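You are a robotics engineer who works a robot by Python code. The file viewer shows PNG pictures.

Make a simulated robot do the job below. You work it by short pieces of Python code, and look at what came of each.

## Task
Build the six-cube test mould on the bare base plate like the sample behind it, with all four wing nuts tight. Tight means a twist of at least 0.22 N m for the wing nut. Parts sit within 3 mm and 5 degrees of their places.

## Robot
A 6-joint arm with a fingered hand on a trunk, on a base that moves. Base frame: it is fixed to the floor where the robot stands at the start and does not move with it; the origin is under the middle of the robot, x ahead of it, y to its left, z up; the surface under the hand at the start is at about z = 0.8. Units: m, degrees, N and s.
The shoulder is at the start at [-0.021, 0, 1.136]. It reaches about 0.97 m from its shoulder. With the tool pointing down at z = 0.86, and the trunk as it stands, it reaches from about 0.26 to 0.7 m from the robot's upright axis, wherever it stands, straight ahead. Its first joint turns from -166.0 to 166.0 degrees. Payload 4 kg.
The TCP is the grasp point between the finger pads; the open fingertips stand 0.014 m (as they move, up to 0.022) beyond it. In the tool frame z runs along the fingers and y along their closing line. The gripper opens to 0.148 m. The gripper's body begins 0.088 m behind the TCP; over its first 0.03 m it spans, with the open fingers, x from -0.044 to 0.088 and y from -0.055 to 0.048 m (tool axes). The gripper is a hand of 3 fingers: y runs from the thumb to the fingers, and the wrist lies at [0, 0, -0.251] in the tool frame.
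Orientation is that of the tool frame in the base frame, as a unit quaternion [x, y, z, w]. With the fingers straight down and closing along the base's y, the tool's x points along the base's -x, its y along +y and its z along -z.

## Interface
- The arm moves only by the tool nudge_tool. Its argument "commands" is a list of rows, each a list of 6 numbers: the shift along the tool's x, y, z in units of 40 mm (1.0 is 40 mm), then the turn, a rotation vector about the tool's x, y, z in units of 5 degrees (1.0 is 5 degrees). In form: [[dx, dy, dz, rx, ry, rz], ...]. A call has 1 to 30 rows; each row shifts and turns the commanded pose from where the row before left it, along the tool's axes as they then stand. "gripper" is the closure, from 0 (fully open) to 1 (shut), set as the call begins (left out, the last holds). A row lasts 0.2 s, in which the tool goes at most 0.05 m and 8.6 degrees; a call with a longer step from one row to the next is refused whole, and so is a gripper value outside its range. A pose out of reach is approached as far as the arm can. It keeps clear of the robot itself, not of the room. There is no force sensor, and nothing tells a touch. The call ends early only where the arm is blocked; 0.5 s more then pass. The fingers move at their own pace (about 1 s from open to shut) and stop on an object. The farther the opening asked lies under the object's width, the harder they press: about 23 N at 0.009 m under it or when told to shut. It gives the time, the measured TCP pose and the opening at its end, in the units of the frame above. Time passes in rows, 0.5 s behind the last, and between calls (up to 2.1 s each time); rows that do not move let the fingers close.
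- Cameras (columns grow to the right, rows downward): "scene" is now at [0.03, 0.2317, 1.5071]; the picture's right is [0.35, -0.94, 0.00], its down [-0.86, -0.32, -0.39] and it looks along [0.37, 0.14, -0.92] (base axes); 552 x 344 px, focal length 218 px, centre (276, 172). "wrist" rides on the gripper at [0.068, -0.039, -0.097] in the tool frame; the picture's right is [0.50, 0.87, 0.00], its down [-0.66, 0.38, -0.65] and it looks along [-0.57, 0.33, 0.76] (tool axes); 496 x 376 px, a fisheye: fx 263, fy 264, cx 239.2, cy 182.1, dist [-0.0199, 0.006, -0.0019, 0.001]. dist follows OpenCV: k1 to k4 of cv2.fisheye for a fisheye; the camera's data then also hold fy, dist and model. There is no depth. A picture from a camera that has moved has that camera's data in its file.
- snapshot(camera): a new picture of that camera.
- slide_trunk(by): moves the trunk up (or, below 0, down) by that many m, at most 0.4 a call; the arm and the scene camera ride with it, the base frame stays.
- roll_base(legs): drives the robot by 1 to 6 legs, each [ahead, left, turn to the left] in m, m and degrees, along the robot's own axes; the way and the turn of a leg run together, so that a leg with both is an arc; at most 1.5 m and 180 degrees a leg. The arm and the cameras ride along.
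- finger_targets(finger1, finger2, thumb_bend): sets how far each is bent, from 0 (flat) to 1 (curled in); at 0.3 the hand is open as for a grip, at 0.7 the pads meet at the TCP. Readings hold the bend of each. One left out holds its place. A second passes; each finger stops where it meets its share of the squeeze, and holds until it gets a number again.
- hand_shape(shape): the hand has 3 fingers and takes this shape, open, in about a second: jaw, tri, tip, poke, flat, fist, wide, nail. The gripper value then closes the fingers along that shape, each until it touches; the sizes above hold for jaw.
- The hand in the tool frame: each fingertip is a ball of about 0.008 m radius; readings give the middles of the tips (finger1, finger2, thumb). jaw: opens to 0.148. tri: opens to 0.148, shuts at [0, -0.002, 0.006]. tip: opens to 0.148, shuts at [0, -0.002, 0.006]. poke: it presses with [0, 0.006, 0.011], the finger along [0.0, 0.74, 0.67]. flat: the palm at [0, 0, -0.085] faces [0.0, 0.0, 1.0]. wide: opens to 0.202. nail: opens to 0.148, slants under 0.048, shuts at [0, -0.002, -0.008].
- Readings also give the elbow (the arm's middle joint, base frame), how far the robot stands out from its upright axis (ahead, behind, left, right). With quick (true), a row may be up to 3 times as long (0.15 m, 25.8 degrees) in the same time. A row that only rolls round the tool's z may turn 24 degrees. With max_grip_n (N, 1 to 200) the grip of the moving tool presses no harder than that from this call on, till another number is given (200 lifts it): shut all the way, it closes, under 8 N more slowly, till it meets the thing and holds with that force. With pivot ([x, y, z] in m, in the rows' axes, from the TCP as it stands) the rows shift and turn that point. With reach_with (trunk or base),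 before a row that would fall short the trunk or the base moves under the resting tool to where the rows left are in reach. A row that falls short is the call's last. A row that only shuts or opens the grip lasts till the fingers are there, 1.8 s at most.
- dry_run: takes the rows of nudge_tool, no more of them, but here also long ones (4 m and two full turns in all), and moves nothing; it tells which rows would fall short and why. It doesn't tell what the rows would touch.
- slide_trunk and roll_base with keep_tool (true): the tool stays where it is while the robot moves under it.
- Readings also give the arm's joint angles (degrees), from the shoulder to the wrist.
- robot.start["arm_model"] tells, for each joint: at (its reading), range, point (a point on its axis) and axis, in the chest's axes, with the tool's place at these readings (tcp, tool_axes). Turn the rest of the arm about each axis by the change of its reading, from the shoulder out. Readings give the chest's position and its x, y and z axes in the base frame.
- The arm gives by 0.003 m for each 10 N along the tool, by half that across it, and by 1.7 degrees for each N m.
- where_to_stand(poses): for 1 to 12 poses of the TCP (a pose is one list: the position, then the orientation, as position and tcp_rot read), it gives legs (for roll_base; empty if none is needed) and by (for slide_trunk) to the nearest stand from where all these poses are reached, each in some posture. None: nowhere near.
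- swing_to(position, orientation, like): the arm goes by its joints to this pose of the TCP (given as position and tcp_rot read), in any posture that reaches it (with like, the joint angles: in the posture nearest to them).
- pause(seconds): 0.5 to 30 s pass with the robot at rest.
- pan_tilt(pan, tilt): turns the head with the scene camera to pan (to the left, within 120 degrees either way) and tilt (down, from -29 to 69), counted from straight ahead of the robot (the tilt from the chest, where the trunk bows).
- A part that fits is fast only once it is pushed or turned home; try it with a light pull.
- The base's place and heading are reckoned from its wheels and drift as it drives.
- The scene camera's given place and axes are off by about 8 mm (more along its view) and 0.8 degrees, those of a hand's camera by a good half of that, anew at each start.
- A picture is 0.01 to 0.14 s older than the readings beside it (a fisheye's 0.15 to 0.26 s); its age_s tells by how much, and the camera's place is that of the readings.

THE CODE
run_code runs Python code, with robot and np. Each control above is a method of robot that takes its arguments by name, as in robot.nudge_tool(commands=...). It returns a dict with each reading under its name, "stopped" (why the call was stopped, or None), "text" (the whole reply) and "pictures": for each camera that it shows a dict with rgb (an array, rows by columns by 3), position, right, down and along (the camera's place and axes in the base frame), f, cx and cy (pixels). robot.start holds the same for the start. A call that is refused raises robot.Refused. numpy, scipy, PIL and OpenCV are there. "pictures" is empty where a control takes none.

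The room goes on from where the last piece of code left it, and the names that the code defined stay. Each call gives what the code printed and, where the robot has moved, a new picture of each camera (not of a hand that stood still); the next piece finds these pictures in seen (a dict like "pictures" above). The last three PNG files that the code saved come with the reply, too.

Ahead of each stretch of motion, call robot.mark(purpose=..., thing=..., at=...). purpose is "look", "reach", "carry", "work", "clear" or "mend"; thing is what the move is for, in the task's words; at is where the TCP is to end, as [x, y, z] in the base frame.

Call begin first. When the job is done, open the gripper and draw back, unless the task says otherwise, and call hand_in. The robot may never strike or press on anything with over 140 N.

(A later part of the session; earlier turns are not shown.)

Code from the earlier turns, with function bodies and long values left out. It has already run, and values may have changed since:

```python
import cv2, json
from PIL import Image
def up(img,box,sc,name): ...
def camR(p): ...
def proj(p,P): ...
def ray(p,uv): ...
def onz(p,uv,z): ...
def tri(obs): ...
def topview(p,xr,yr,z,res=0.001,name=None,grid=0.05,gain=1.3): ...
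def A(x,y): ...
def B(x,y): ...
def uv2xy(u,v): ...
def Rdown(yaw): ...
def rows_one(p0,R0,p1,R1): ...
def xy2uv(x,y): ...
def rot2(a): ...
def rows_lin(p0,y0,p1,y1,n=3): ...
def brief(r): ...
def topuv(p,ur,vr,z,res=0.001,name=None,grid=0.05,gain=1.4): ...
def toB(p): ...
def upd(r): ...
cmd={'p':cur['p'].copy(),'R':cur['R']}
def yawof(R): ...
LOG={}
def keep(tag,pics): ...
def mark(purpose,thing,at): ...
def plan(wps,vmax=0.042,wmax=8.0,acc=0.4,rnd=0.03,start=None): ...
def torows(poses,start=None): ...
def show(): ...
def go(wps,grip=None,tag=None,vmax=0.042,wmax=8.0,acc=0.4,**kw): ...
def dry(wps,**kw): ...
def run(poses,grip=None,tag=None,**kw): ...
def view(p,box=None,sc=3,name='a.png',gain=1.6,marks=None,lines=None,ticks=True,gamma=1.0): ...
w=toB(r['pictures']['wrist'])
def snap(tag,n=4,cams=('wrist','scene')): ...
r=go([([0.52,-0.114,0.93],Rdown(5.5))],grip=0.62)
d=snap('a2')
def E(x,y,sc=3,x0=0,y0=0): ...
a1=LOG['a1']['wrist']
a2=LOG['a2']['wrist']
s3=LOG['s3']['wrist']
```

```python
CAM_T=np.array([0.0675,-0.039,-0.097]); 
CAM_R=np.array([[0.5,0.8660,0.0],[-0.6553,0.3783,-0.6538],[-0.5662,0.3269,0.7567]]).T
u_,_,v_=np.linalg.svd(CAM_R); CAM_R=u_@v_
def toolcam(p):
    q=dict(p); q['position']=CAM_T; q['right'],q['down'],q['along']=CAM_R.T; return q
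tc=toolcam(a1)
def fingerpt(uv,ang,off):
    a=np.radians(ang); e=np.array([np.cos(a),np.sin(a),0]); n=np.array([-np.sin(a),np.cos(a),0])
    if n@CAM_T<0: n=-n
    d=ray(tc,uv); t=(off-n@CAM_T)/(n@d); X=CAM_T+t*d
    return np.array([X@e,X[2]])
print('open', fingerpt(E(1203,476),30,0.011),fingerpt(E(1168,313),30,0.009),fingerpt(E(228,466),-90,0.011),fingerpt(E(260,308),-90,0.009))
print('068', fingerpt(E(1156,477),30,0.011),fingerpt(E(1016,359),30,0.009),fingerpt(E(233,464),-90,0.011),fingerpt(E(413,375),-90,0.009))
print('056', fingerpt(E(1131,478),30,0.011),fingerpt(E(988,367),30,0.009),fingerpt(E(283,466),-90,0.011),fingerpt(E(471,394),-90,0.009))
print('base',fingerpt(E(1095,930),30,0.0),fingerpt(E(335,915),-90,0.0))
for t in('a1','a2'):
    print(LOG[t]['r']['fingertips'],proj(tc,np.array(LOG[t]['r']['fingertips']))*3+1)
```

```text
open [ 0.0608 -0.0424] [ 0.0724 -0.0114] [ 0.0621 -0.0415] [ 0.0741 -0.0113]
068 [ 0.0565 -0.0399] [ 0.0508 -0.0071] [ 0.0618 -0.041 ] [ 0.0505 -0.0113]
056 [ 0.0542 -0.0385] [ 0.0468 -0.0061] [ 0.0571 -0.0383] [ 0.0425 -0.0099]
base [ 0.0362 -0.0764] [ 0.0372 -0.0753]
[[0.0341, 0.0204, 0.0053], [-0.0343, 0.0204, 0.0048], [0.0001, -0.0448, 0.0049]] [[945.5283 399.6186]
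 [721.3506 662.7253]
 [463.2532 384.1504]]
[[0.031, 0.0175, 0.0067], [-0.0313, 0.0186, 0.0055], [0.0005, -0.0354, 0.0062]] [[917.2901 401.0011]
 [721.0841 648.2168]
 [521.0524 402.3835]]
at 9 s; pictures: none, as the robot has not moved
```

```python
from scipy.ndimage import map_coordinates, gaussian_filter
from scipy.optimize import least_squares
PR={}   # parameter values
PRI={}  # priors: name -> (mean, sigma)
def setp(n,v,sig=None):
    PR[n]=float(v)
    if sig is not None: PRI[n]=(float(v),sig)
for i,n in enumerate(['tx','ty','tz']): setp('he_'+n,0,0.004)
for n in ['rx','ry','rz']: setp('he_'+n,0,0.008)
setp('zt',0.789,0.01)
def rv(v):
    return cv2.Rodrigues(np.array(v,float))[0]
def Rz(a): c,s_=np.cos(a),np.sin(a); return np.array([[c,-s_,0],[s_,c,0],[0,0,1.]])
def toolpose(tag,P=None):
    """tool pose (R,p) of a view, from the camera's given pose, with this view's correction"""
    P=P or PR; w=LOG[tag]['wrist']
    if 'R0' not in LOG[tag]:
        u_,_,v_=np.linalg.svd(camR(w)); R=(u_@v_)@CAM_R.T
        LOG[tag]['R0']=R; LOG[tag]['p0']=w['position']-R@CAM_T
    R=LOG[tag]['R0']; p=LOG[tag]['p0']
    g=lambda k:P.get(tag+'_'+k,0.)
    return rv([g('rx'),g('ry'),g('rz')])@R, p+np.array([g('tx'),g('ty'),g('tz')])
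def cam(tag,P=None):
    P=P or PR; R,p=toolpose(tag,P); q=dict(LOG[tag]['wrist'])
    Rc=R@CAM_R@rv([P['he_rx'],P['he_ry'],P['he_rz']])
    q['position']=p+R@(CAM_T+np.array([P['he_tx'],P['he_ty'],P['he_tz']])); q['right'],q['down'],q['along']=Rc.T
    return q
def addview(tag,st=0.0008,sr=0.003):
    for k in('tx','ty','tz'): setp(tag+'_'+k,0,st)
    for k in('rx','ry','rz'): setp(tag+'_'+k,0,sr)
def boxedges(x0,x1,y0,y1,z0,z1):
    e=[]
    for y in(y0,y1):
        for z in(z0,z1): e.append(((x0,y,z),(x1,y,z)))
    for x in(x0,x1):
        for z in(z0,z1): e.append(((x,y0,z),(x,y1,z)))
        for y in(y0,y1): e.append(((x,y,z0),(x,y,z1)))
    return e
def circle(cx,cy,z,r,n=10):
    a=np.arange(n+1)*2*np.pi/n; r=r*(1+ (1/np.cos(np.pi/n)-1)*0.9)
    return [((cx+r*np.cos(a[i]),cy+r*np.sin(a[i]),z),(cx+r*np.cos(a[i+1]),cy+r*np.sin(a[i+1]),z)) for i in range(n)]
for n,v in dict(Lb=0.098,Lf=0.146,wt=0.018,H=0.05,hf=0.010,xh=0.114,rh=0.003,xs1=0.0275,w1=0.005,xs2=0.085,w2=0.010,ds=0.005).items(): setp(n,v,0.004)
def wallgeo(P,sides):
    Lb,Lf,t,H,hf,ds=P['Lb'],P['Lf'],P['wt']/2,P['H'],P['hf'],P['ds']
    xs=[-Lb,-P['xs2']-P['w2']/2,-P['xs2']+P['w2']/2,-P['xs1']-P['w1']/2,-P['xs1']+P['w1']/2]; xs=xs+[-x for x in xs[::-1]]
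    e=[];b=[]
    ylo=-t+(ds if -1 in sides else 0); yhi=t-(ds if 1 in sides else 0)
    b.append((-Lb,Lb,ylo,yhi,0,H))
    for sg in(-1,1):
        y=sg*t
        if sg in sides:
            for i in range(0,10,2):
                b.append((xs[i],xs[i+1],min(y,y-sg*ds),max(y,y-sg*ds),0,H))
                e+=[((xs[i],y,H),(xs[i+1],y,H)),((xs[i],y,0),(xs[i+1],y,0))]
            for i in range(1,9):
                e+=[((xs[i],y,0),(xs[i],y,H)),((xs[i],y,H),(xs[i],y-sg*ds,H))]
            for i in range(1,9,2): e.append(((xs[i],y-sg*ds,H),(xs[i+1],y-sg*ds,H)))
        else:
            e+=[((-Lb,y,H),(Lb,y,H)),((-Lb,y,0),(Lb,y,0))]
        for sx in(-1,1):
            e+=[((sx*Lb,y,hf),(sx*Lb,y,H)),((sx*Lb,y,hf),(sx*Lf,y,hf)),((sx*Lb,y,0),(sx*Lf,y,0)),((sx*Lf,y,0),(sx*Lf,y,hf))]
    for sx in(-1,1):
        b.append((min(sx*Lb,sx*Lf),max(sx*Lb,sx*Lf),-t,t,0,hf))
        e+=[((sx*Lb,-t,H),(sx*Lb,t,H)),((sx*Lf,-t,hf),(sx*Lf,t,hf)),((sx*Lf,-t,0),(sx*Lf,t,0))]
        e+=circle(sx*P['xh'],0,hf,P['rh'])
    return np.array(e,float),np.array(b,float)
for n,v in dict(pL=0.153,pW=0.084,pT=0.005).items(): setp(n,v,0.004)
def plategeo(P):
    b=(-P['pL'],P['pL'],-P['pW'],P['pW'],0,P['pT'])
    return np.array(boxedges(*b),float),np.array([b],float)
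GEO={'blue':lambda P:wallgeo(P,(1,)),'teal':lambda P:wallgeo(P,(1,-1)),'plate':plategeo}
OBJ={}  # name -> (geo key, pose function (P,tag) -> R,p)
def flatobj(name,geo,u,v,yaw,zf=lambda P:P['zt'],sig=0.01):
    setp(name+'_u',u,sig); setp(name+'_v',v,sig); setp(name+'_a',np.radians(yaw),0.1)
    OBJ[name]=(geo,lambda P,tag:(Rz(P[name+'_a']),np.array([P[name+'_u'],P[name+'_v'],zf(P)])))
def handobj(name,geo,R0,p0):
    for k,x in zip('xyz',p0): setp(name+'_t'+k,x,0.005); setp(name+'_r'+k,0,0.05)
    def f(P,tag):
        R,p=toolpose(tag,P)
        return R@rv([P[name+'_r'+k] for k in 'xyz'])@R0, p+R@np.array([P[name+'_t'+k] for k in 'xyz'])
    OBJ[name]=(geo,f)
def handmask(tag,grow=0.003):
    if 'mask' in LOG[tag]: return LOG[tag]['mask']
    q=toolcam(LOG[tag]['wrist']); H,W=q['rgb'].shape[:2]; m=np.zeros((H,W),np.uint8)
    for tip in LOG[tag]['r']['fingertips']:
        tip=np.array(tip); rt=np.hypot(tip[0],tip[1]); e=np.array([tip[0],tip[1],0])/rt
        rk=np.interp(rt,[0.008,0.036,0.042,0.082],[0.043,0.056,0.058,0.062]); zk=np.interp(rt,[0.008,0.036,0.082],[-0.033,-0.0385,-0.042])
        K=e*rk+[0,0,zk]; B0=e*0.034+[0,0,-0.082]
        for A_,B_,r0,r1 in((B0,K,0.0135,0.0125),(K,tip,0.0125,0.009)):
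            for a in np.linspace(0,1,14):
                X=A_+(B_-A_)*a; uv=proj(q,X)+[-1.5,-5]; rr=(r0+(r1-r0)*a+grow)/np.linalg.norm(X-CAM_T)*263*1.05
                cv2.circle(m,(int(uv[0]),int(uv[1])),int(rr),1,-1)
    cv2.fillPoly(m,[np.array([[58,376],[60,315],[150,310],[190,297],[238,293],[290,297],[330,312],[412,322],[414,376]])],1)
    yy,xx=np.mgrid[:H,:W]; m[np.hypot(xx-239.2,yy-182.1)>272]=1
    m[:2]=1;m[-2:]=1;m[:,:2]=1;m[:,-2:]=1
    LOG[tag]['mask']=m; return m
def occluded(C,X,objs,tag,P,eps=0.0006):
    occ=np.zeros(len(X),bool)
    for o in objs:
        R,p=OBJ[o][1](P,tag); b=GEO[OBJ[o][0]](P)[1]
        c=(C-p)@R; x=(X-p)@R; d=x-c; d[np.abs(d)<1e-12]=1e-12
        for bb in b:
            lo=bb[0::2]+0.0001; hi=bb[1::2]-0.0001
            t0=(lo-c)/d; t1=(hi-c)/d
            tn=np.minimum(t0,t1).max(1); tf=np.maximum(t0,t1).min(1)
            occ|=(tn<tf)&(tn>0)&(tn<1-eps/np.linalg.norm(d,axis=1))
    return occ
def wedges(o,tag,P):
    R,p=OBJ[o][1](P,tag); return GEO[OBJ[o][0]](P)[0]@R.T+p
def samples(tag,objs,occl=(),step=3.0):
    c=cam(tag); m=handmask(tag); out=[]
    for o in objs:
        e=wedges(o,tag,PR); ii=[];tt=[]
        L=np.linalg.norm(proj(c,e[:,0])-proj(c,e.mean(1)),axis=1)+np.linalg.norm(proj(c,e[:,1])-proj(c,e.mean(1)),axis=1)
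        L3=np.linalg.norm(e[:,1]-e[:,0],axis=1)
        for i in range(len(e)):
            if L3[i]<0.0042 and L3[i]>0 and (L[i]<4): n=1; t=np.array([.5])
            else:
                n=int(min(L[i],500)/step)
                if n<1: continue
                t=(np.arange(n)+.5)/n; mg=min(0.5,1.5/L[i]); t=mg+t*(1-2*mg)
            ii+=[i]*n; tt+=list(t)
        ii=np.array(ii);tt=np.array(tt); X=e[ii,0]+(e[ii,1]-e[ii,0])*tt[:,None]
        uv=proj(c,X); D=e[ii,1]-e[ii,0]; tg=proj(c,X+D/np.linalg.norm(D,axis=1)[:,None]*1e-4)-uv; tg/=np.linalg.norm(tg,axis=1)[:,None]+1e-15
        ok=(uv[:,0]>2)&(uv[:,0]<493)&(uv[:,1]>2)&(uv[:,1]<373)
        ok[ok]&=m[uv[ok,1].round().astype(int),uv[ok,0].round().astype(int)]==0
        ok&=~occluded(c['position'],X,list(objs)+list(occl),tag,PR)
        out.append(dict(o=o,tag=tag,i=ii[ok],t=tt[ok],uv=uv[ok],n=np.stack([-tg[ok,1],tg[ok,0]],1)))
    return out
def lin(tag):
    if 'lin' not in LOG[tag]:
        LOG[tag]['lin']=gaussian_filter(LOG[tag]['wrist']['rgb'].astype(np.float32),(0.5,0.5,0))
    return LOG[tag]['lin']
def measure(tag,objs,occl=(),rng=3.0,gmin=3.0,amb=2.6):
    S=samples(tag,objs,occl); img=lin(tag)
    alluv=np.concatenate([s_['uv'] for s_ in S]); alln=np.concatenate([s_['n'] for s_ in S])
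    ds=np.arange(-rng-1,rng+1.01,0.25)
    for s_ in S:
        uv,n=s_['uv'],s_['n']
        if len(uv)==0: s_['m']=uv; s_['w']=np.zeros(0); continue
        tg=np.stack([n[:,1],-n[:,0]],1); prof=0
        for k in(-1,0,1):
            pts=uv[:,None]+ds[None,:,None]*n[:,None]+k*0.8*tg[:,None]
            prof=prof+np.stack([map_coordinates(img[...,ch],[pts[...,1],pts[...,0]],order=3,mode='nearest',prefilter=False) for ch in range(3)],-1)/3
        g=np.linalg.norm(prof[:,4:]-prof[:,:-4],axis=2); dd=ds[2:-2]
        pk=(g[:,1:-1]>=g[:,:-2])&(g[:,1:-1]>g[:,2:]); sc=np.where(pk,g[:,1:-1]*np.exp(-0.5*(dd[1:-1]/(rng*0.7))**2),0)
        j=sc.argmax(1)+1; r_=np.arange(len(j)); g0,g1,g2=g[r_,j-1],g[r_,j],g[r_,j+1]
        off=dd[j]+0.25*np.clip(0.5*(g0-g2)/(g0-2*g1+g2-1e-9),-1,1)
        w=np.clip(g1/12,0,1)*(g1>gmin)*(sc.max(1)>0)
        D=alluv[None]-uv[:,None]; dn=np.abs((D*n[:,None]).sum(2)); dt=np.abs((D*tg[:,None]).sum(2))
        par=np.abs(n@alln.T)>0.8
        w*=np.where(((dn>0.6)&(dn<amb)&(dt<2)&par).any(1),0.15,1)
        s_['m']=uv+off[:,None]*n; s_['w']=w
    for s_ in S:
        k=s_['w']>0
        for f in('i','t','uv','n','m','w'): s_[f]=s_[f][k]
    return [s_ for s_ in S if len(s_['w'])]
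PTS=[]  # (tag, function P -> 3D point, uv, sigma px)
def resid(S,P,pts):
    out=[]; cc={}; gg={}
    for s_ in S:
        t=s_['tag']; o=s_['o']
        if t not in cc: cc[t]=cam(t,P)
        gk=OBJ[o][0]
        if gk not in gg: gg[gk]=GEO[gk](P)[0]
        R,p=OBJ[o][1](P,t); e=gg[gk]; i=s_['i']
        X=(e[i,0]+(e[i,1]-e[i,0])*s_['t'][:,None])@R.T+p
        out.append(((proj(cc[t],X)-s_['m'])*s_['n']).sum(1))
    for t,f,uv,sg in pts:
        if t not in cc: cc[t]=cam(t,P)
        out.append(proj(cc[t],f(P))-uv)
    return np.concatenate(out)
def fit(scene,free,rngs=(4,3,2,2),pts=(),sig=1.0,verbose=True,amb=2.6):
    """scene: {tag:(objs,occluders)}; free: names or prefixes ending in '_'"""
    names=[n for n in PR if any(n==f or (f.endswith('_') and n.startswith(f)) for f in free)]
    for rng in rngs:
        S=sum([measure(t,v[0],v[1],rng,amb=amb) for t,v in scene.items()],[]) if rng else []
        w0=np.concatenate([s_['w']/sig for s_ in S]+[np.full(2,1/p_[3]) for p_ in pts]); ne=len(w0)-2*len(pts)
        for it in range(4):
            r0=resid(S,PR,pts); J=np.zeros((len(r0),len(names)))
            for k,n in enumerate(names):
                P=dict(PR); P[n]+=1e-5; J[:,k]=(resid(S,P,pts)-r0)/1e-5
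            w=w0.copy(); w[:ne]/=np.sqrt(1+(r0[:ne]/(0.25*(rng or 1)))**2)
            pm=np.array([PRI[n][0]-PR[n] for n in names]); ps=np.array([PRI[n][1] for n in names])
            Hs=(J*w[:,None]**2).T@J+np.diag(1/ps**2); dx=np.linalg.solve(Hs,-J.T@(w**2*r0)+pm/ps**2)
            for n,d_ in zip(names,dx): PR[n]+=d_
    r0=resid(S,PR,pts); sd=np.sqrt(np.diag(np.linalg.inv(Hs)))
    if verbose:
        k=0
        for s_ in S:
            n=len(s_['w']); rr=r0[k:k+n]; k+=n
            print('%s/%s n=%d mad=%.2f'%(s_['tag'],s_['o'],n,np.median(np.abs(rr))),end='; ')
        if len(pts): print('pts',r0[ne:].round(1),end='')
        print()
        isang=lambda n:n.endswith(('_a','_rx','_ry','_rz'))
        if verbose is True: print(', '.join('%s=%.2f(%.2f)'%((n,)+((np.degrees(PR[n]),np.degrees(s_)) if isang(n) else (PR[n]*1000,s_*1000))) for n,s_ in zip(names,sd)))
    return S
def overlay(tag,objs,occl=(),box=None,sc=3,name='a.png',gain=1.7,marks=None,lines=None,mask=False):
    c=cam(tag); im=view(c,box,sc,None,gain,marks=marks,lines=lines); x0,y0=(max(0,int(box[0])),max(0,int(box[1]))) if box else (0,0)
    for s_ in samples(tag,objs,occl,step=1.5):
        for uv in s_['uv']:
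            X=int(round((uv[0]-x0+.5)*sc-.5));Y=int(round((uv[1]-y0+.5)*sc-.5))
            if 0<=X<im.shape[1]-1 and 0<=Y<im.shape[0]-1: im[Y:Y+2,X:X+2]=(255,0,255)
    if mask:
        for cn in cv2.findContours(handmask(tag),cv2.RETR_LIST,cv2.CHAIN_APPROX_NONE)[0]:
            cv2.polylines(im,[((cn-[x0,y0])*sc).astype(np.int32)],True,(255,255,0),1)
    Image.fromarray(im).save(name)
for t in('a1','a2','s3'): addview(t)
flatobj('bR','blue',0.522,-0.1145,5.0); flatobj('tl','teal',0.518,-0.042,-0.5); flatobj('pl','plate',0.631,0.167,-90.3)
overlay('a1',['bR','tl','pl'],name='a.png',mask=True); overlay('a2',['bR','tl','pl'],name='b.png',mask=True)
```

```text
at 9 s; pictures: a.png, b.png
```

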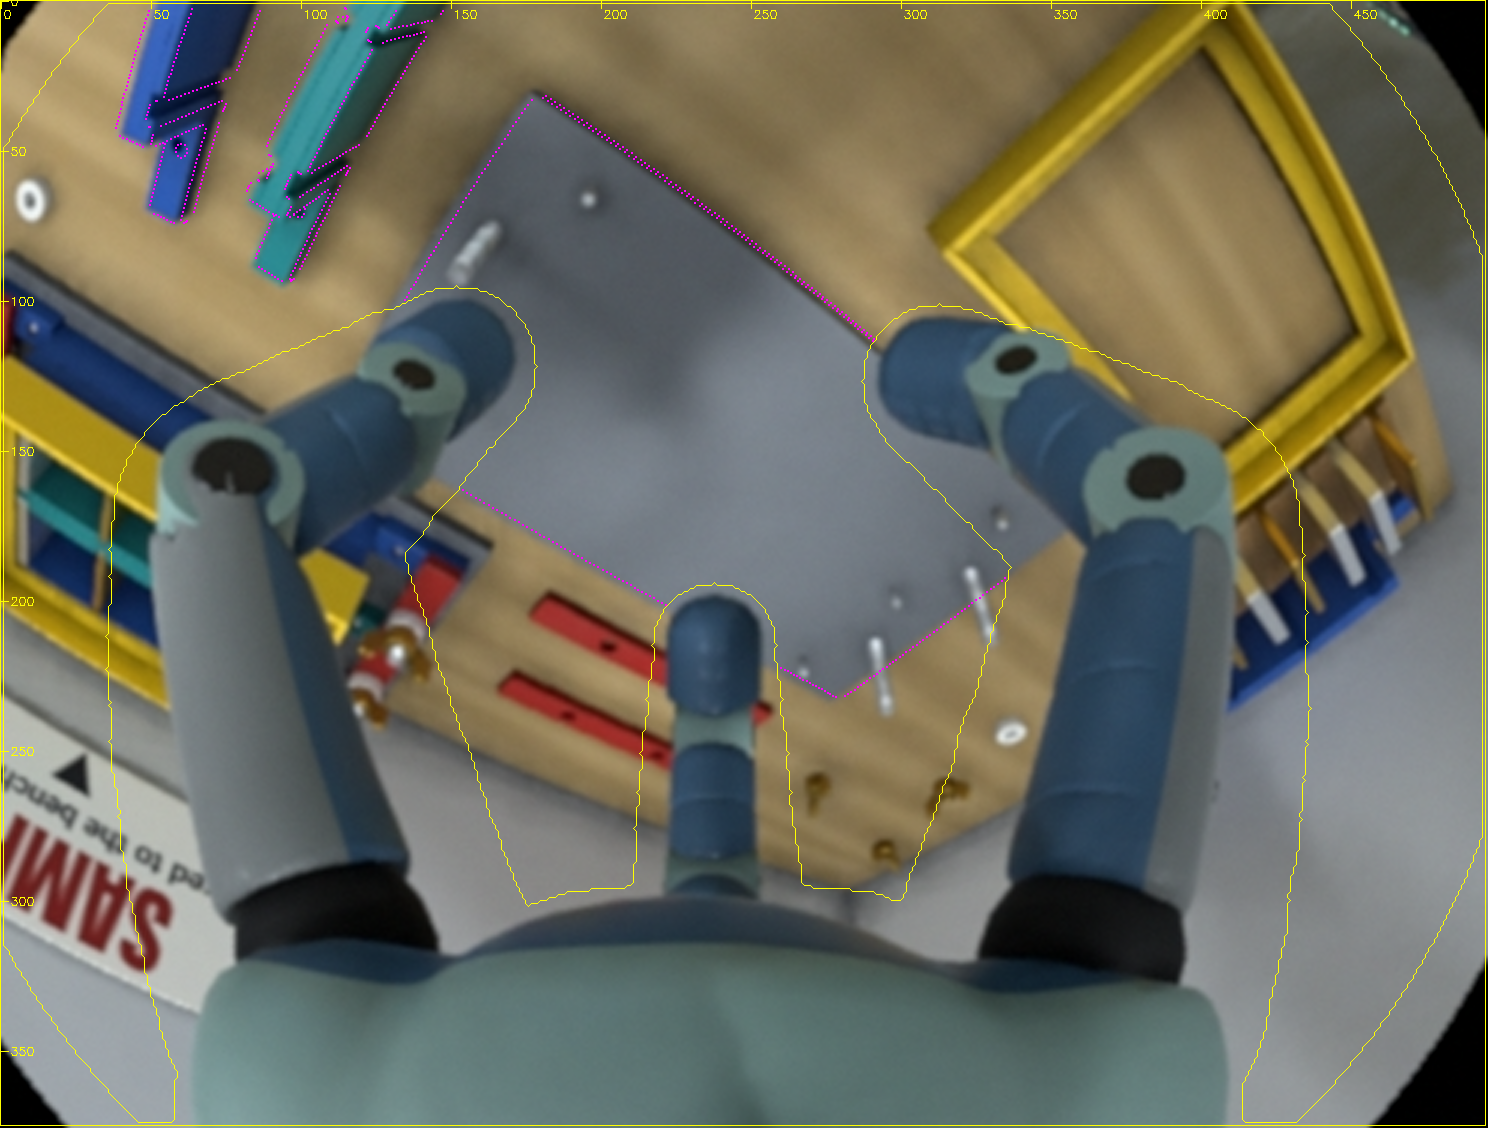

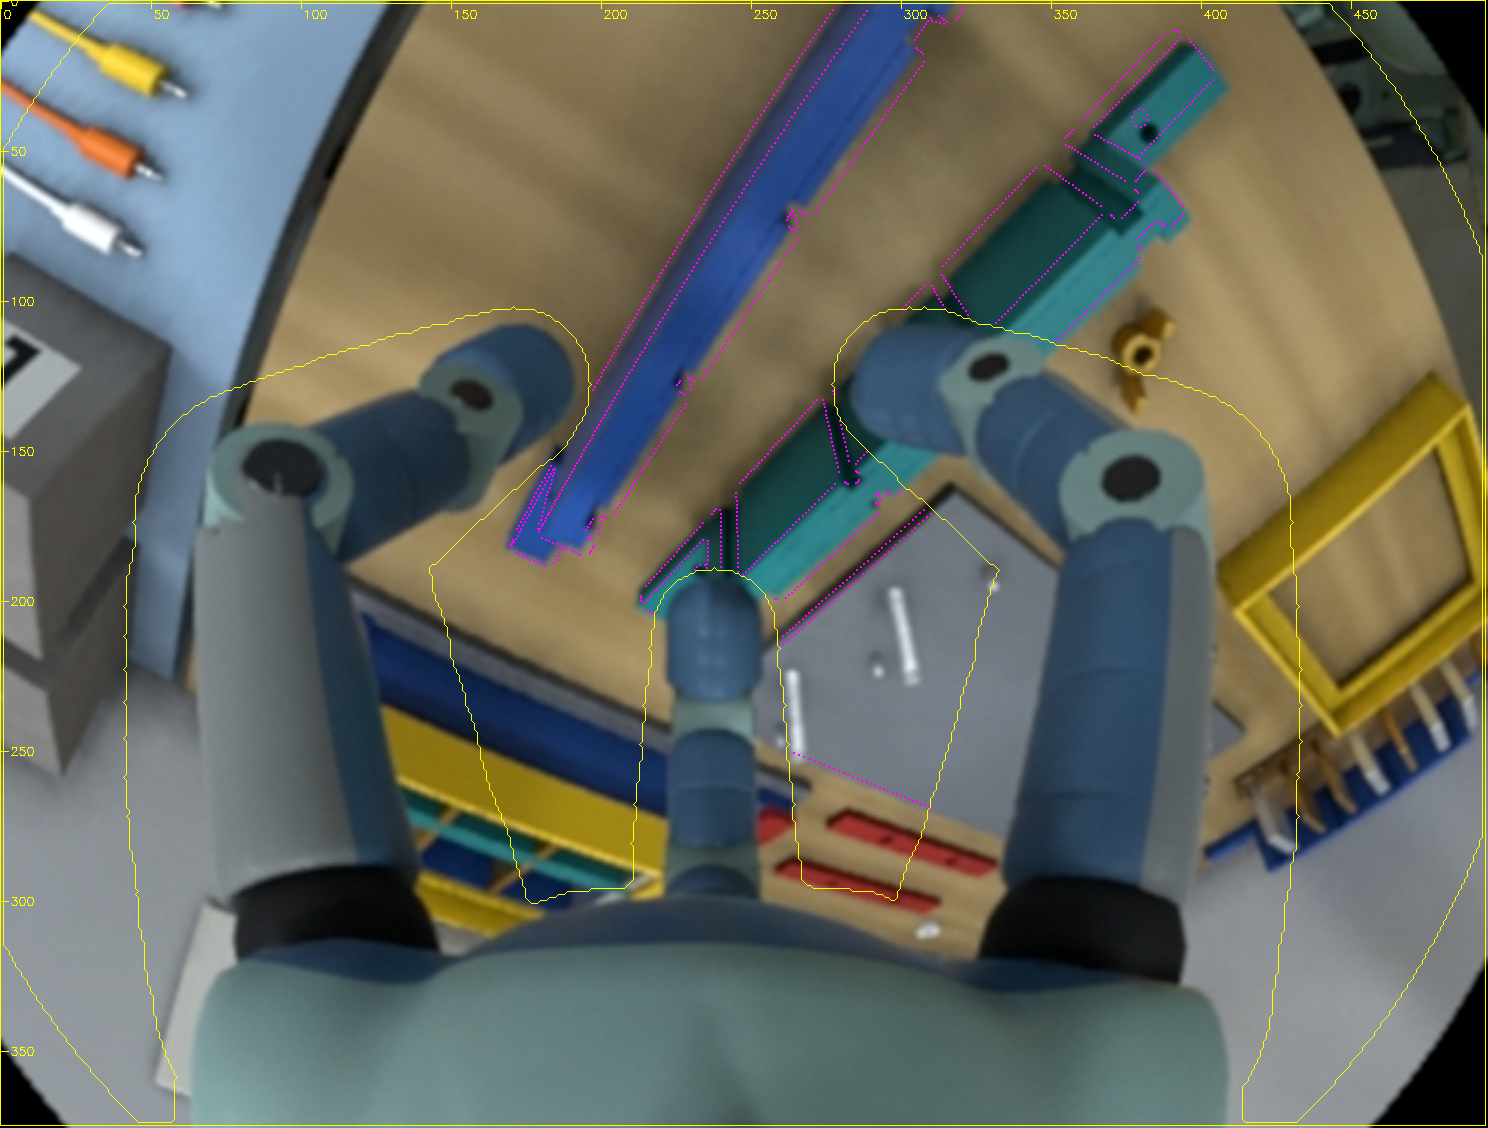

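```python
def handmask(tag,grow=0.0015):
    if 'mask' in LOG[tag]: return LOG[tag]['mask']
    q=toolcam(LOG[tag]['wrist']); H,W=q['rgb'].shape[:2]; m=np.zeros((H,W),np.uint8)
    for tip in LOG[tag]['r']['fingertips']:
        tip=np.array(tip); rt=np.hypot(tip[0],tip[1]); e=np.array([tip[0],tip[1],0])/rt
        rk=np.interp(rt,[0.008,0.036,0.042,0.082],[0.043,0.056,0.058,0.062]); zk=np.interp(rt,[0.008,0.036,0.082],[-0.033,-0.0385,-0.042])
        K=e*rk+[0,0,zk]; B0=e*0.037+[0,0,-0.079]
        for A_,B_,r0,r1 in((B0,K,0.0085,0.0095),(K,tip,0.0105,0.0095)):
            for a in np.linspace(0,1,14):
                X=A_+(B_-A_)*a; uv=proj(q,X)+[-1.5,-4]; rr=(r0+(r1-r0)*a+grow)/np.linalg.norm(X-CAM_T)*263*1.03
                cv2.circle(m,(int(uv[0]),int(uv[1])),int(rr),1,-1)
    cv2.fillPoly(m,[np.array([[58,376],[60,315],[150,310],[190,297],[238,293],[290,297],[330,312],[412,322],[414,376]])],1)
    yy,xx=np.mgrid[:H,:W]; m[np.hypot(xx-239.2,yy-182.1)>272]=1
    m[:2]=1;m[-2:]=1;m[:,:2]=1;m[:,-2:]=1
    LOG[tag]['mask']=m; return m
for t in LOG: LOG[t].pop('mask',None)
PR['tl_a']=np.radians(-1.5); PR['tl_u']=0.519; PR['tl_v']=-0.041; PR['wt']=0.017
sc1={'a1':(['bR','tl','pl'],[]),'a2':(['bR','tl','pl'],[]),'s3':(['pl'],[])}
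fit(sc1,['bR_','tl_','pl_','zt','wt','a1_','a2_','s3_'],rngs=(5,4,3))
DIMS=['Lb','Lf','wt','H','hf','xh','rh','xs1','w1','xs2','w2','ds','pL','pW','pT']
fit(sc1,['bR_','tl_','pl_','zt','a1_','a2_','s3_','he_']+DIMS,rngs=(3,2,2,1.5))
overlay('a1',['bR','tl','pl'],name='a.png',mask=True); overlay('a2',['bR','tl','pl'],name='b.png',box=(150,0,430,290),sc=4.5)
```

```text
a1/bR n=114 mad=0.69; a1/tl n=151 mad=0.46; a1/pl n=176 mad=0.34; a2/bR n=255 mad=0.78; a2/tl n=307 mad=0.45; a2/pl n=74 mad=0.42; s3/pl n=118 mad=0.23; 
zt=789.71(0.65), wt=14.85(0.15), a1_tx=0.20(0.62), a1_ty=-0.81(0.62), a1_tz=-0.22(0.63), a1_rx=-0.03(0.10), a1_ry=0.06(0.14), a1_rz=0.06(0.12), a2_tx=-0.13(0.62), a2_ty=1.30(0.62), a2_tz=0.72(0.62), a2_rx=-0.22(0.11), a2_ry=-0.04(0.12), a2_rz=-0.04(0.13), s3_tx=-0.08(0.71), s3_ty=-0.48(0.72), s3_tz=-0.51(0.72), s3_rx=-0.21(0.12), s3_ry=0.04(0.12), s3_rz=0.05(0.16), bR_u=520.81(0.67), bR_v=-114.47(0.61), bR_a=4.79(0.16), tl_u=518.90(0.61), tl_v=-39.61(0.60), tl_a=-2.02(0.16), pl_u=633.79(0.78), pl_v=163.54(0.71), pl_a=-91.00(0.21)
a1/bR n=108 mad=0.16; a1/tl n=141 mad=0.16; a1/pl n=175 mad=0.59; a2/bR n=150 mad=0.17; a2/tl n=297 mad=0.15; a2/pl n=75 mad=0.08; s3/pl n=120 mad=0.13; 
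he_tx=1.72(3.19), he_ty=0.97(3.17), he_tz=0.03(3.72), he_rx=-0.46(0.18), he_ry=-0.24(0.24), he_rz=-0.15(0.22), zt=788.98(3.91), Lb=99.49(0.56), Lf=147.65(0.85), wt=15.95(0.19), H=48.95(0.49), hf=10.48(0.55), xh=114.17(0.72), rh=2.99(0.29), xs1=27.45(0.30), w1=5.81(0.47), xs2=84.30(0.48), w2=9.88(0.42), ds=3.96(0.20), pL=154.24(0.77), pW=83.94(0.47), pT=7.81(0.57), a1_tx=0.05(0.68), a1_ty=0.18(0.69), a1_tz=0.33(0.65), a1_rx=0.07(0.13), a1_ry=-0.04(0.14), a1_rz=-0.01(0.13), a2_tx=0.09(0.74), a2_ty=-0.02(0.75), a2_tz=-0.27(0.70), a2_rx=-0.02(0.15), a2_ry=-0.11(0.15), a2_rz=0.01(0.14), s3_tx=-0.18(0.75), s3_ty=-0.18(0.76), s3_tz=-0.06(0.77), s3_rx=-0.07(0.15), s3_ry=0.06(0.15), s3_rz=-0.01(0.16), bR_u=521.74(3.30), bR_v=-115.02(3.26), bR_a=5.07(0.31), tl_u=520.00(3.25), tl_v=-38.57(3.21), tl_a=-1.79(0.31), pl_u=635.87(3.55), pl_v=166.50(3.42), pl_a=-91.30(0.33)
at 9 s; pictures: a.png, b.png
```

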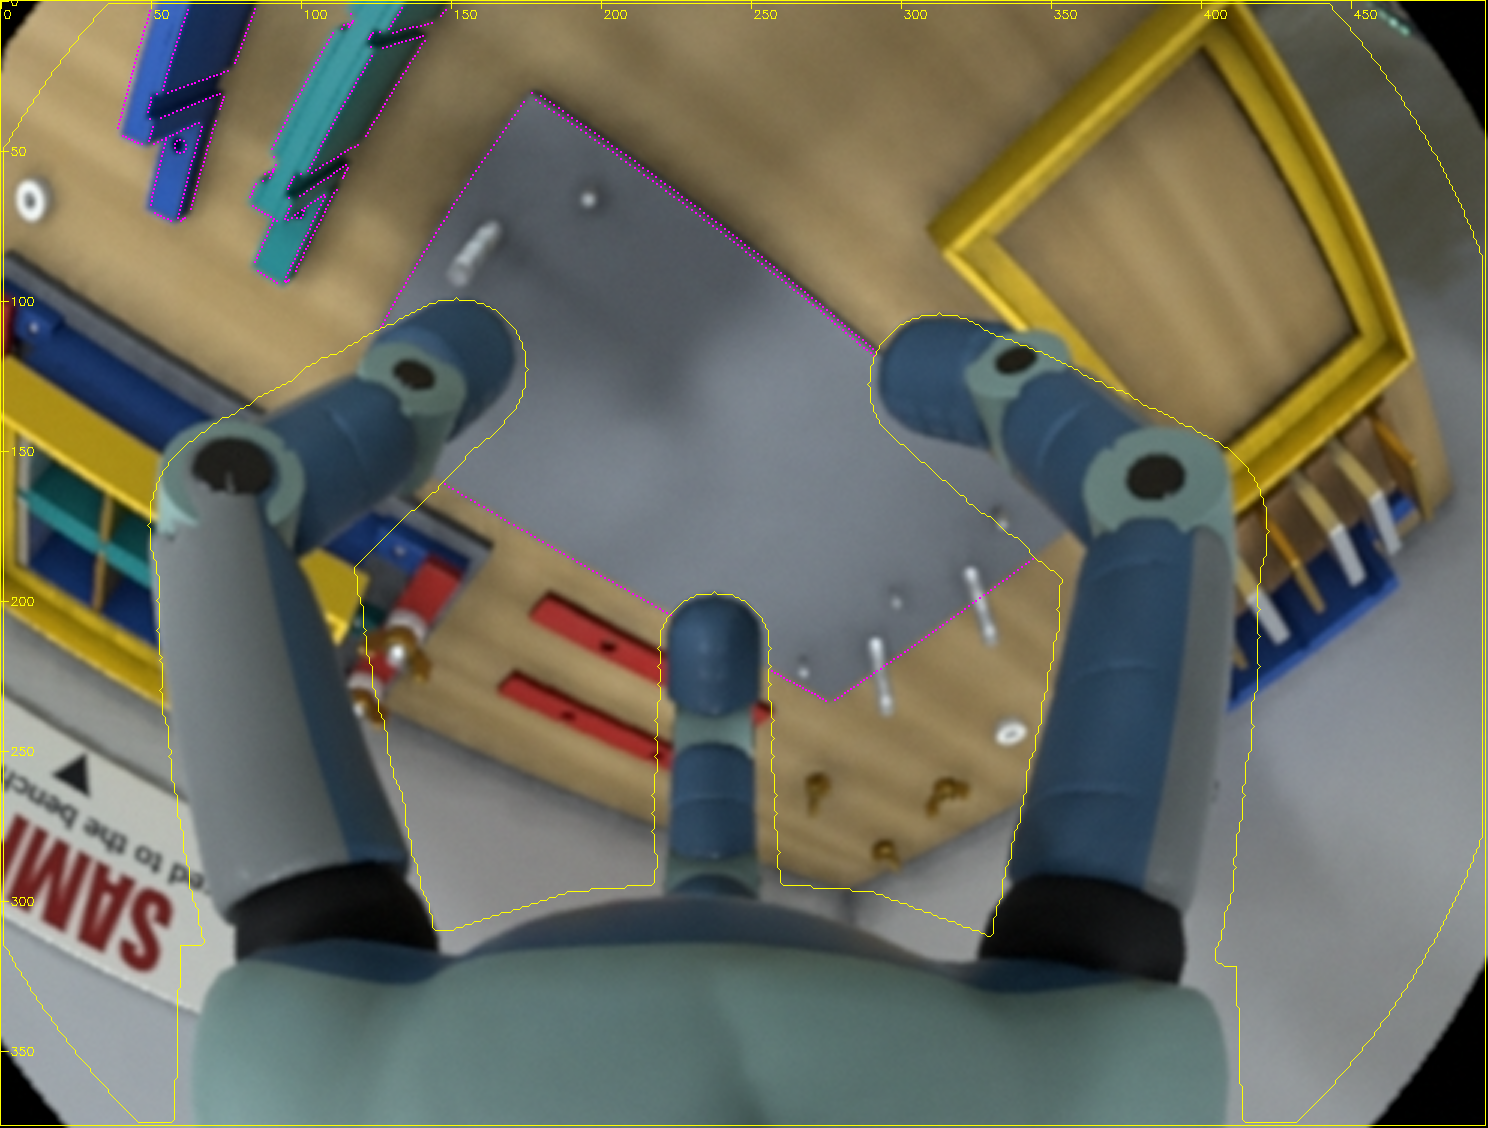

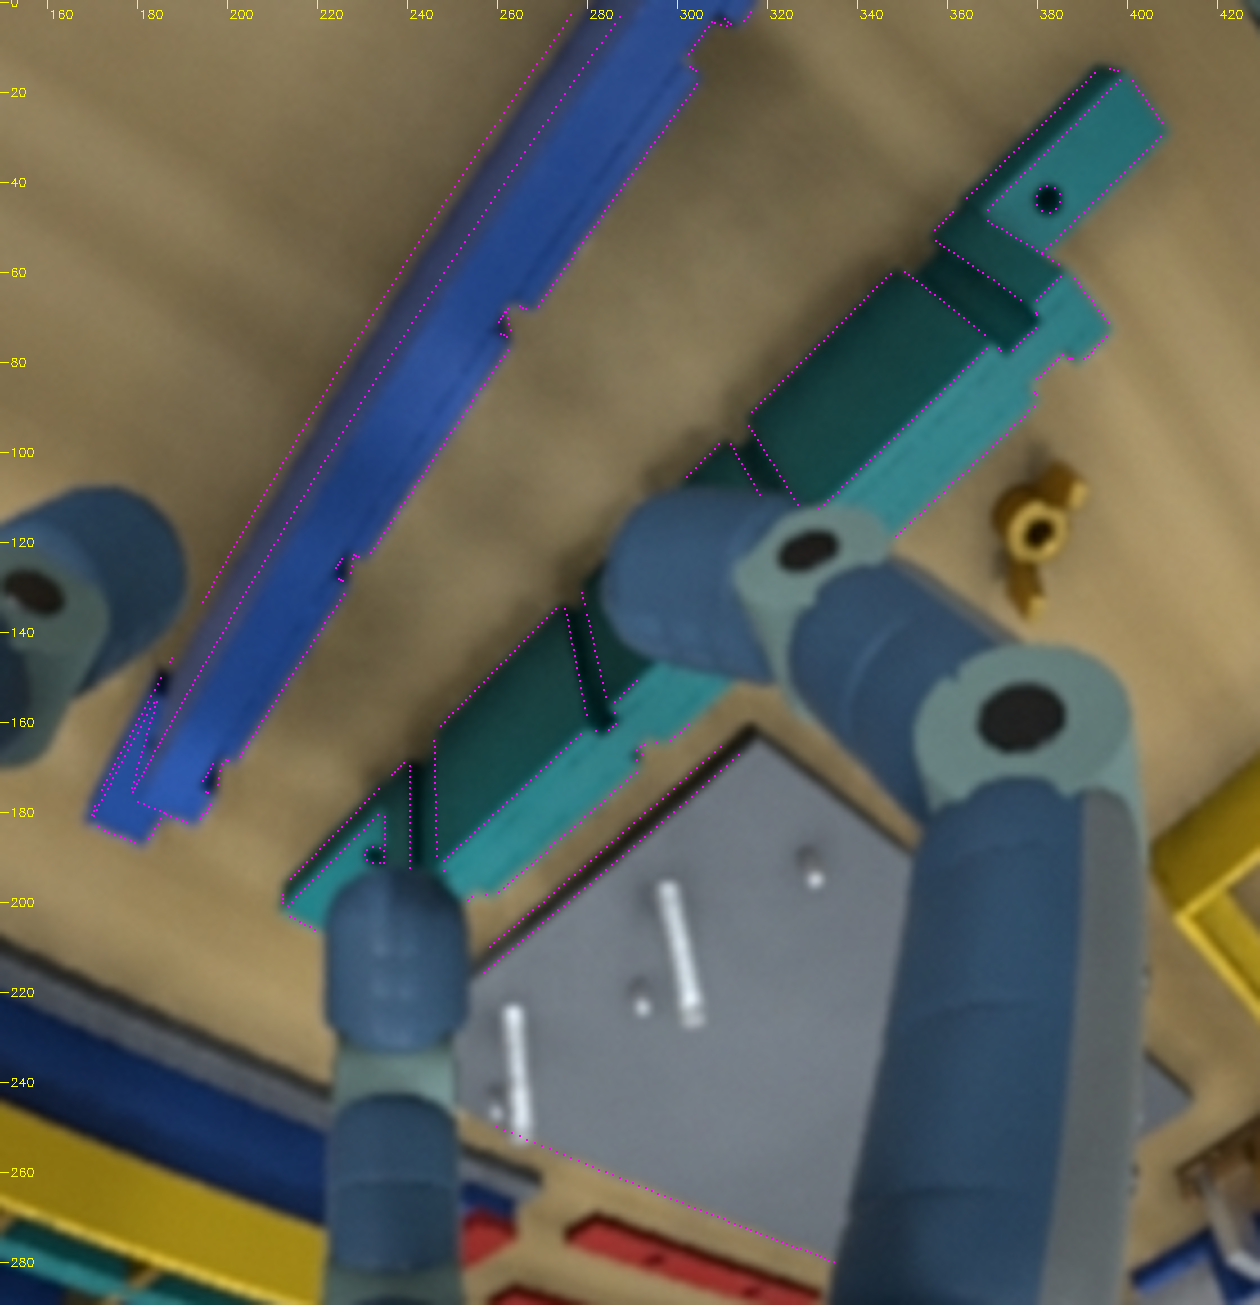

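```python
setp('byb',0.0055,0.003); setp('byf',0.0065,0.003); setp('byh',0.0,0.003); setp('byff',0.008,0.003)
def bluegeo(P):
    e,b=wallgeo(P,(1,)); t=P['wt']/2; Lb=P['Lb']
    e=e.copy(); b=b.copy()
    back=np.abs(e[...,1]+t)<1e-9
    foot=(np.abs(e[...,0]).max(1)>Lb+1e-6)[:,None]&np.ones((1,2),bool)
    front=np.abs(e[...,1]-t)<1e-9
    circ=foot&~back&~front
    e[...,1][back&~foot]=-P['byb']; e[...,1][back&foot]=-P['byf']; e[...,1][front&foot]=P['byff']; e[...,1][circ]+=P['byh']
    b[0,2]=-P['byb']; b[-2:,2]=-P['byf']; b[-2:,3]=P['byff']
    return e,b
GEO['blue']=bluegeo
BD=['byb','byf','byh','byff']
fit(sc1,['bR_','tl_','pl_','zt','a1_','a2_','s3_','he_']+DIMS+BD,rngs=(3,2,2,1.5))
overlay('a1',['bR','tl','pl'],name='a.png',box=(20,0,160,110),sc=9); overlay('a2',['bR','tl','pl'],name='b.png',box=(150,0,330,200),sc=6)
```

```text
a1/bR n=109 mad=0.09; a1/tl n=141 mad=0.17; a1/pl n=174 mad=0.41; a2/bR n=255 mad=0.10; a2/tl n=296 mad=0.17; a2/pl n=76 mad=0.08; s3/pl n=120 mad=0.13; 
he_tx=1.90(3.18), he_ty=0.81(3.17), he_tz=0.07(3.72), he_rx=-0.50(0.18), he_ry=-0.21(0.24), he_rz=-0.13(0.22), zt=789.24(3.91), Lb=99.41(0.55), Lf=147.62(0.84), wt=16.00(0.19), H=48.84(0.48), hf=10.27(0.54), xh=114.10(0.72), rh=2.96(0.30), xs1=27.42(0.30), w1=5.80(0.47), xs2=84.23(0.47), w2=9.87(0.42), ds=3.95(0.20), pL=154.25(0.77), pW=83.85(0.47), pT=7.82(0.55), a1_tx=-0.02(0.68), a1_ty=0.19(0.69), a1_tz=0.47(0.64), a1_rx=0.05(0.13), a1_ry=-0.04(0.14), a1_rz=-0.02(0.13), a2_tx=0.12(0.74), a2_ty=0.00(0.75), a2_tz=-0.39(0.69), a2_rx=0.03(0.14), a2_ry=-0.10(0.15), a2_rz=0.02(0.14), s3_tx=-0.14(0.75), s3_ty=-0.22(0.76), s3_tz=-0.07(0.77), s3_rx=-0.08(0.15), s3_ry=0.05(0.15), s3_rz=-0.01(0.16), bR_u=521.55(3.30), bR_v=-115.01(3.26), bR_a=5.12(0.31), tl_u=519.82(3.24), tl_v=-38.53(3.21), tl_a=-1.78(0.31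), pl_u=635.83(3.55), pl_v=166.59(3.42), pl_a=-91.31(0.33), byb=5.85(0.19), byf=9.60(0.53), byh=-1.31(0.81), byff=8.07(0.42)
at 9 s; pictures: a.png, b.png
```

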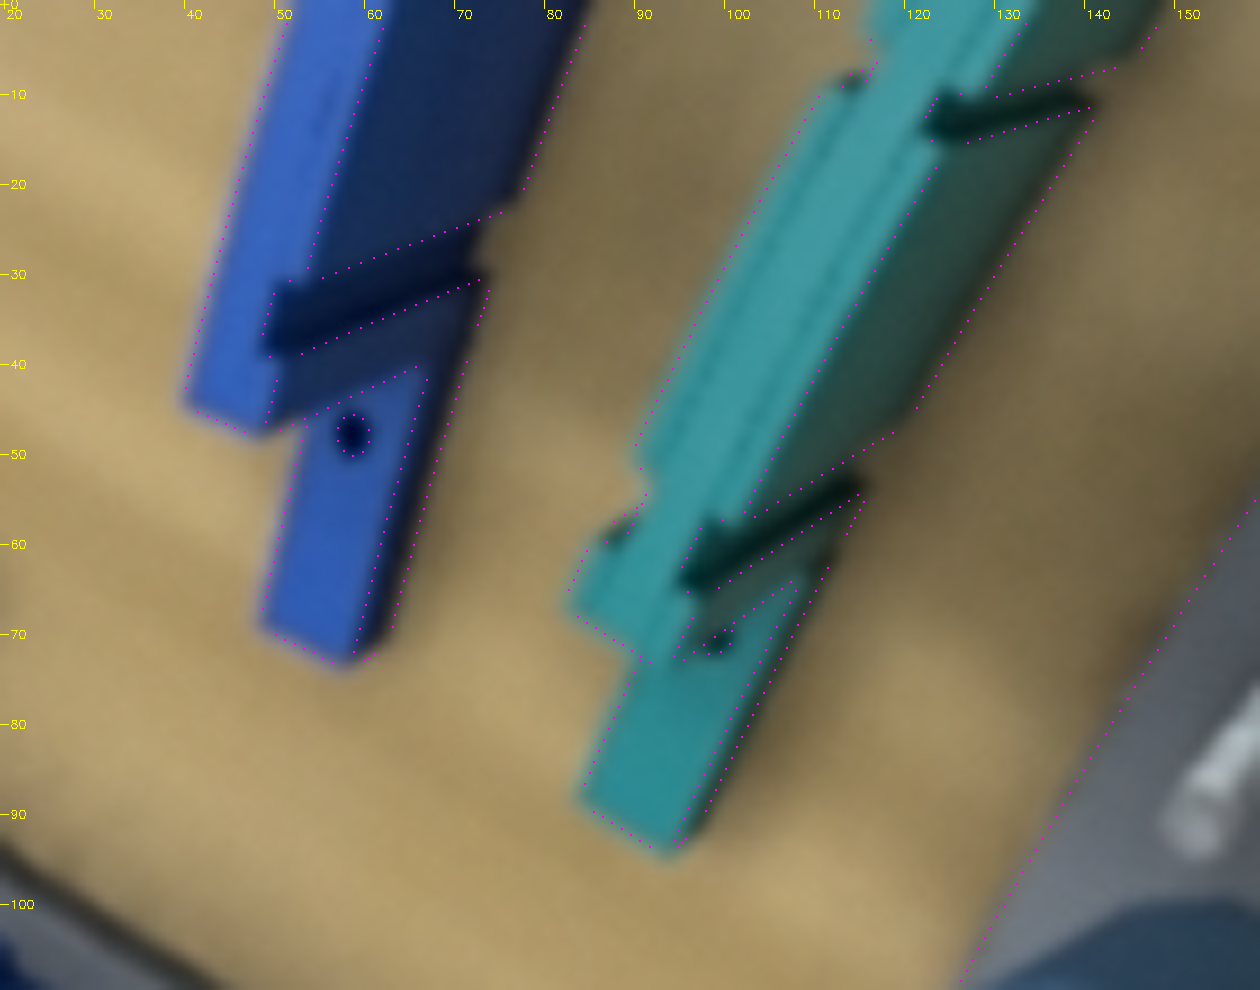

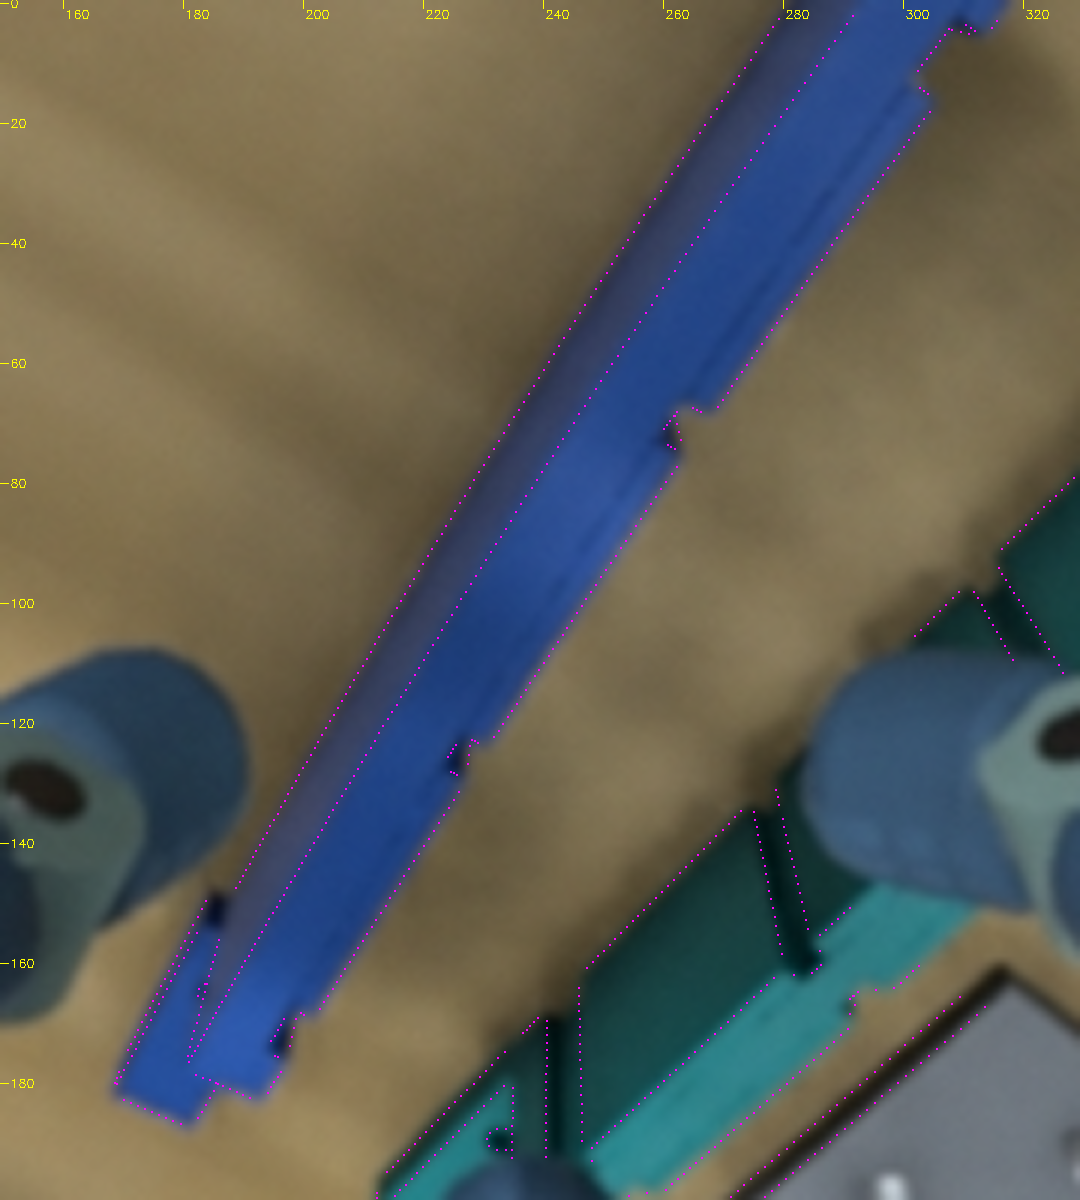

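```python
def tipfit(tag,k,uv0=None,r0=None,span=80,plot=None):
    q=toolcam(LOG[tag]['wrist']); tip=np.array(LOG[tag]['r']['fingertips'][k]); img=lin(tag)
    rt=np.hypot(tip[0],tip[1]); e=np.array([tip[0],tip[1],0])/rt
    rk=np.interp(rt,[0.008,0.036,0.042,0.082],[0.043,0.056,0.058,0.062]); K=e*rk+[0,0,-0.038]
    c=proj(q,tip); dv=c-proj(q,tip+(K-tip)*0.2); a0=np.arctan2(dv[1],dv[0])
    c=c+[-1.5,-4]; rr=0.009/np.linalg.norm(tip-CAM_T)*263
    for rng in(5,3,2):
        pts=[]
        for a in a0+np.radians(np.arange(-span,span+1,8)):
            n=np.array([np.cos(a),np.sin(a)]); ds=np.arange(-rng-.5,rng+.51,0.25); P=c+(rr+ds)[:,None]*n
            pr=np.stack([map_coordinates(img[...,ch],[P[:,1],P[:,0]],order=1) for ch in range(3)],-1)
            g=np.linalg.norm(pr[4:]-pr[:-4],axis=1); j=g.argmax()
            if g[j]>5: pts.append(P[j+2])
        pts=np.array(pts)
        sol=least_squares(lambda x:np.r_[np.linalg.norm(pts-x[:2],axis=1)-x[2]],[*c,rr],loss='soft_l1',f_scale=0.3); c=sol.x[:2]; rr=sol.x[2]
    return c,rr/263*np.linalg.norm(tip-CAM_T),c-proj(q,tip),np.abs(sol.fun).mean()
for t in('s3','a1','a2'):
    for k in range(3):
        c,rr,dv,e=tipfit(t,k); print(t,k,c.round(1),'r=%.1f'%(rr*1000),dv.round(1),round(e,2))
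view(a2,(130,90,350,260),sc=6,gain=2,marks=[tipfit('a2',k)[0] for k in range(3)]);
```

```text
s3 0 [384.6  98.1] r=11.1 [-7.1  0.7] 0.59
s3 1 [237.4 249.5] r=9.6 [-2.3 -8.1] 0.22
s3 2 [85.4 87.8] r=7.5 [ -0.7 -11.1] 1.17
a1 0 [312.6 125.1] r=9.6 [-2.2 -7.8] 0.33
a1 1 [237.5 213.9] r=9.6 [-2.6 -6.6] 0.25
a1 2 [151.6 118.7] r=9.1 [-2.5 -9. ] 0.24
a2 0 [304.5 128.6] r=9.9 [-0.9 -4.7] 0.34
a2 1 [237.5 207.5] r=9.6 [-2.5 -8.2] 0.29
a2 2 [171.4 126.9] r=9.2 [-2.  -6.9] 0.18
at 9 s; pictures: a.png
```

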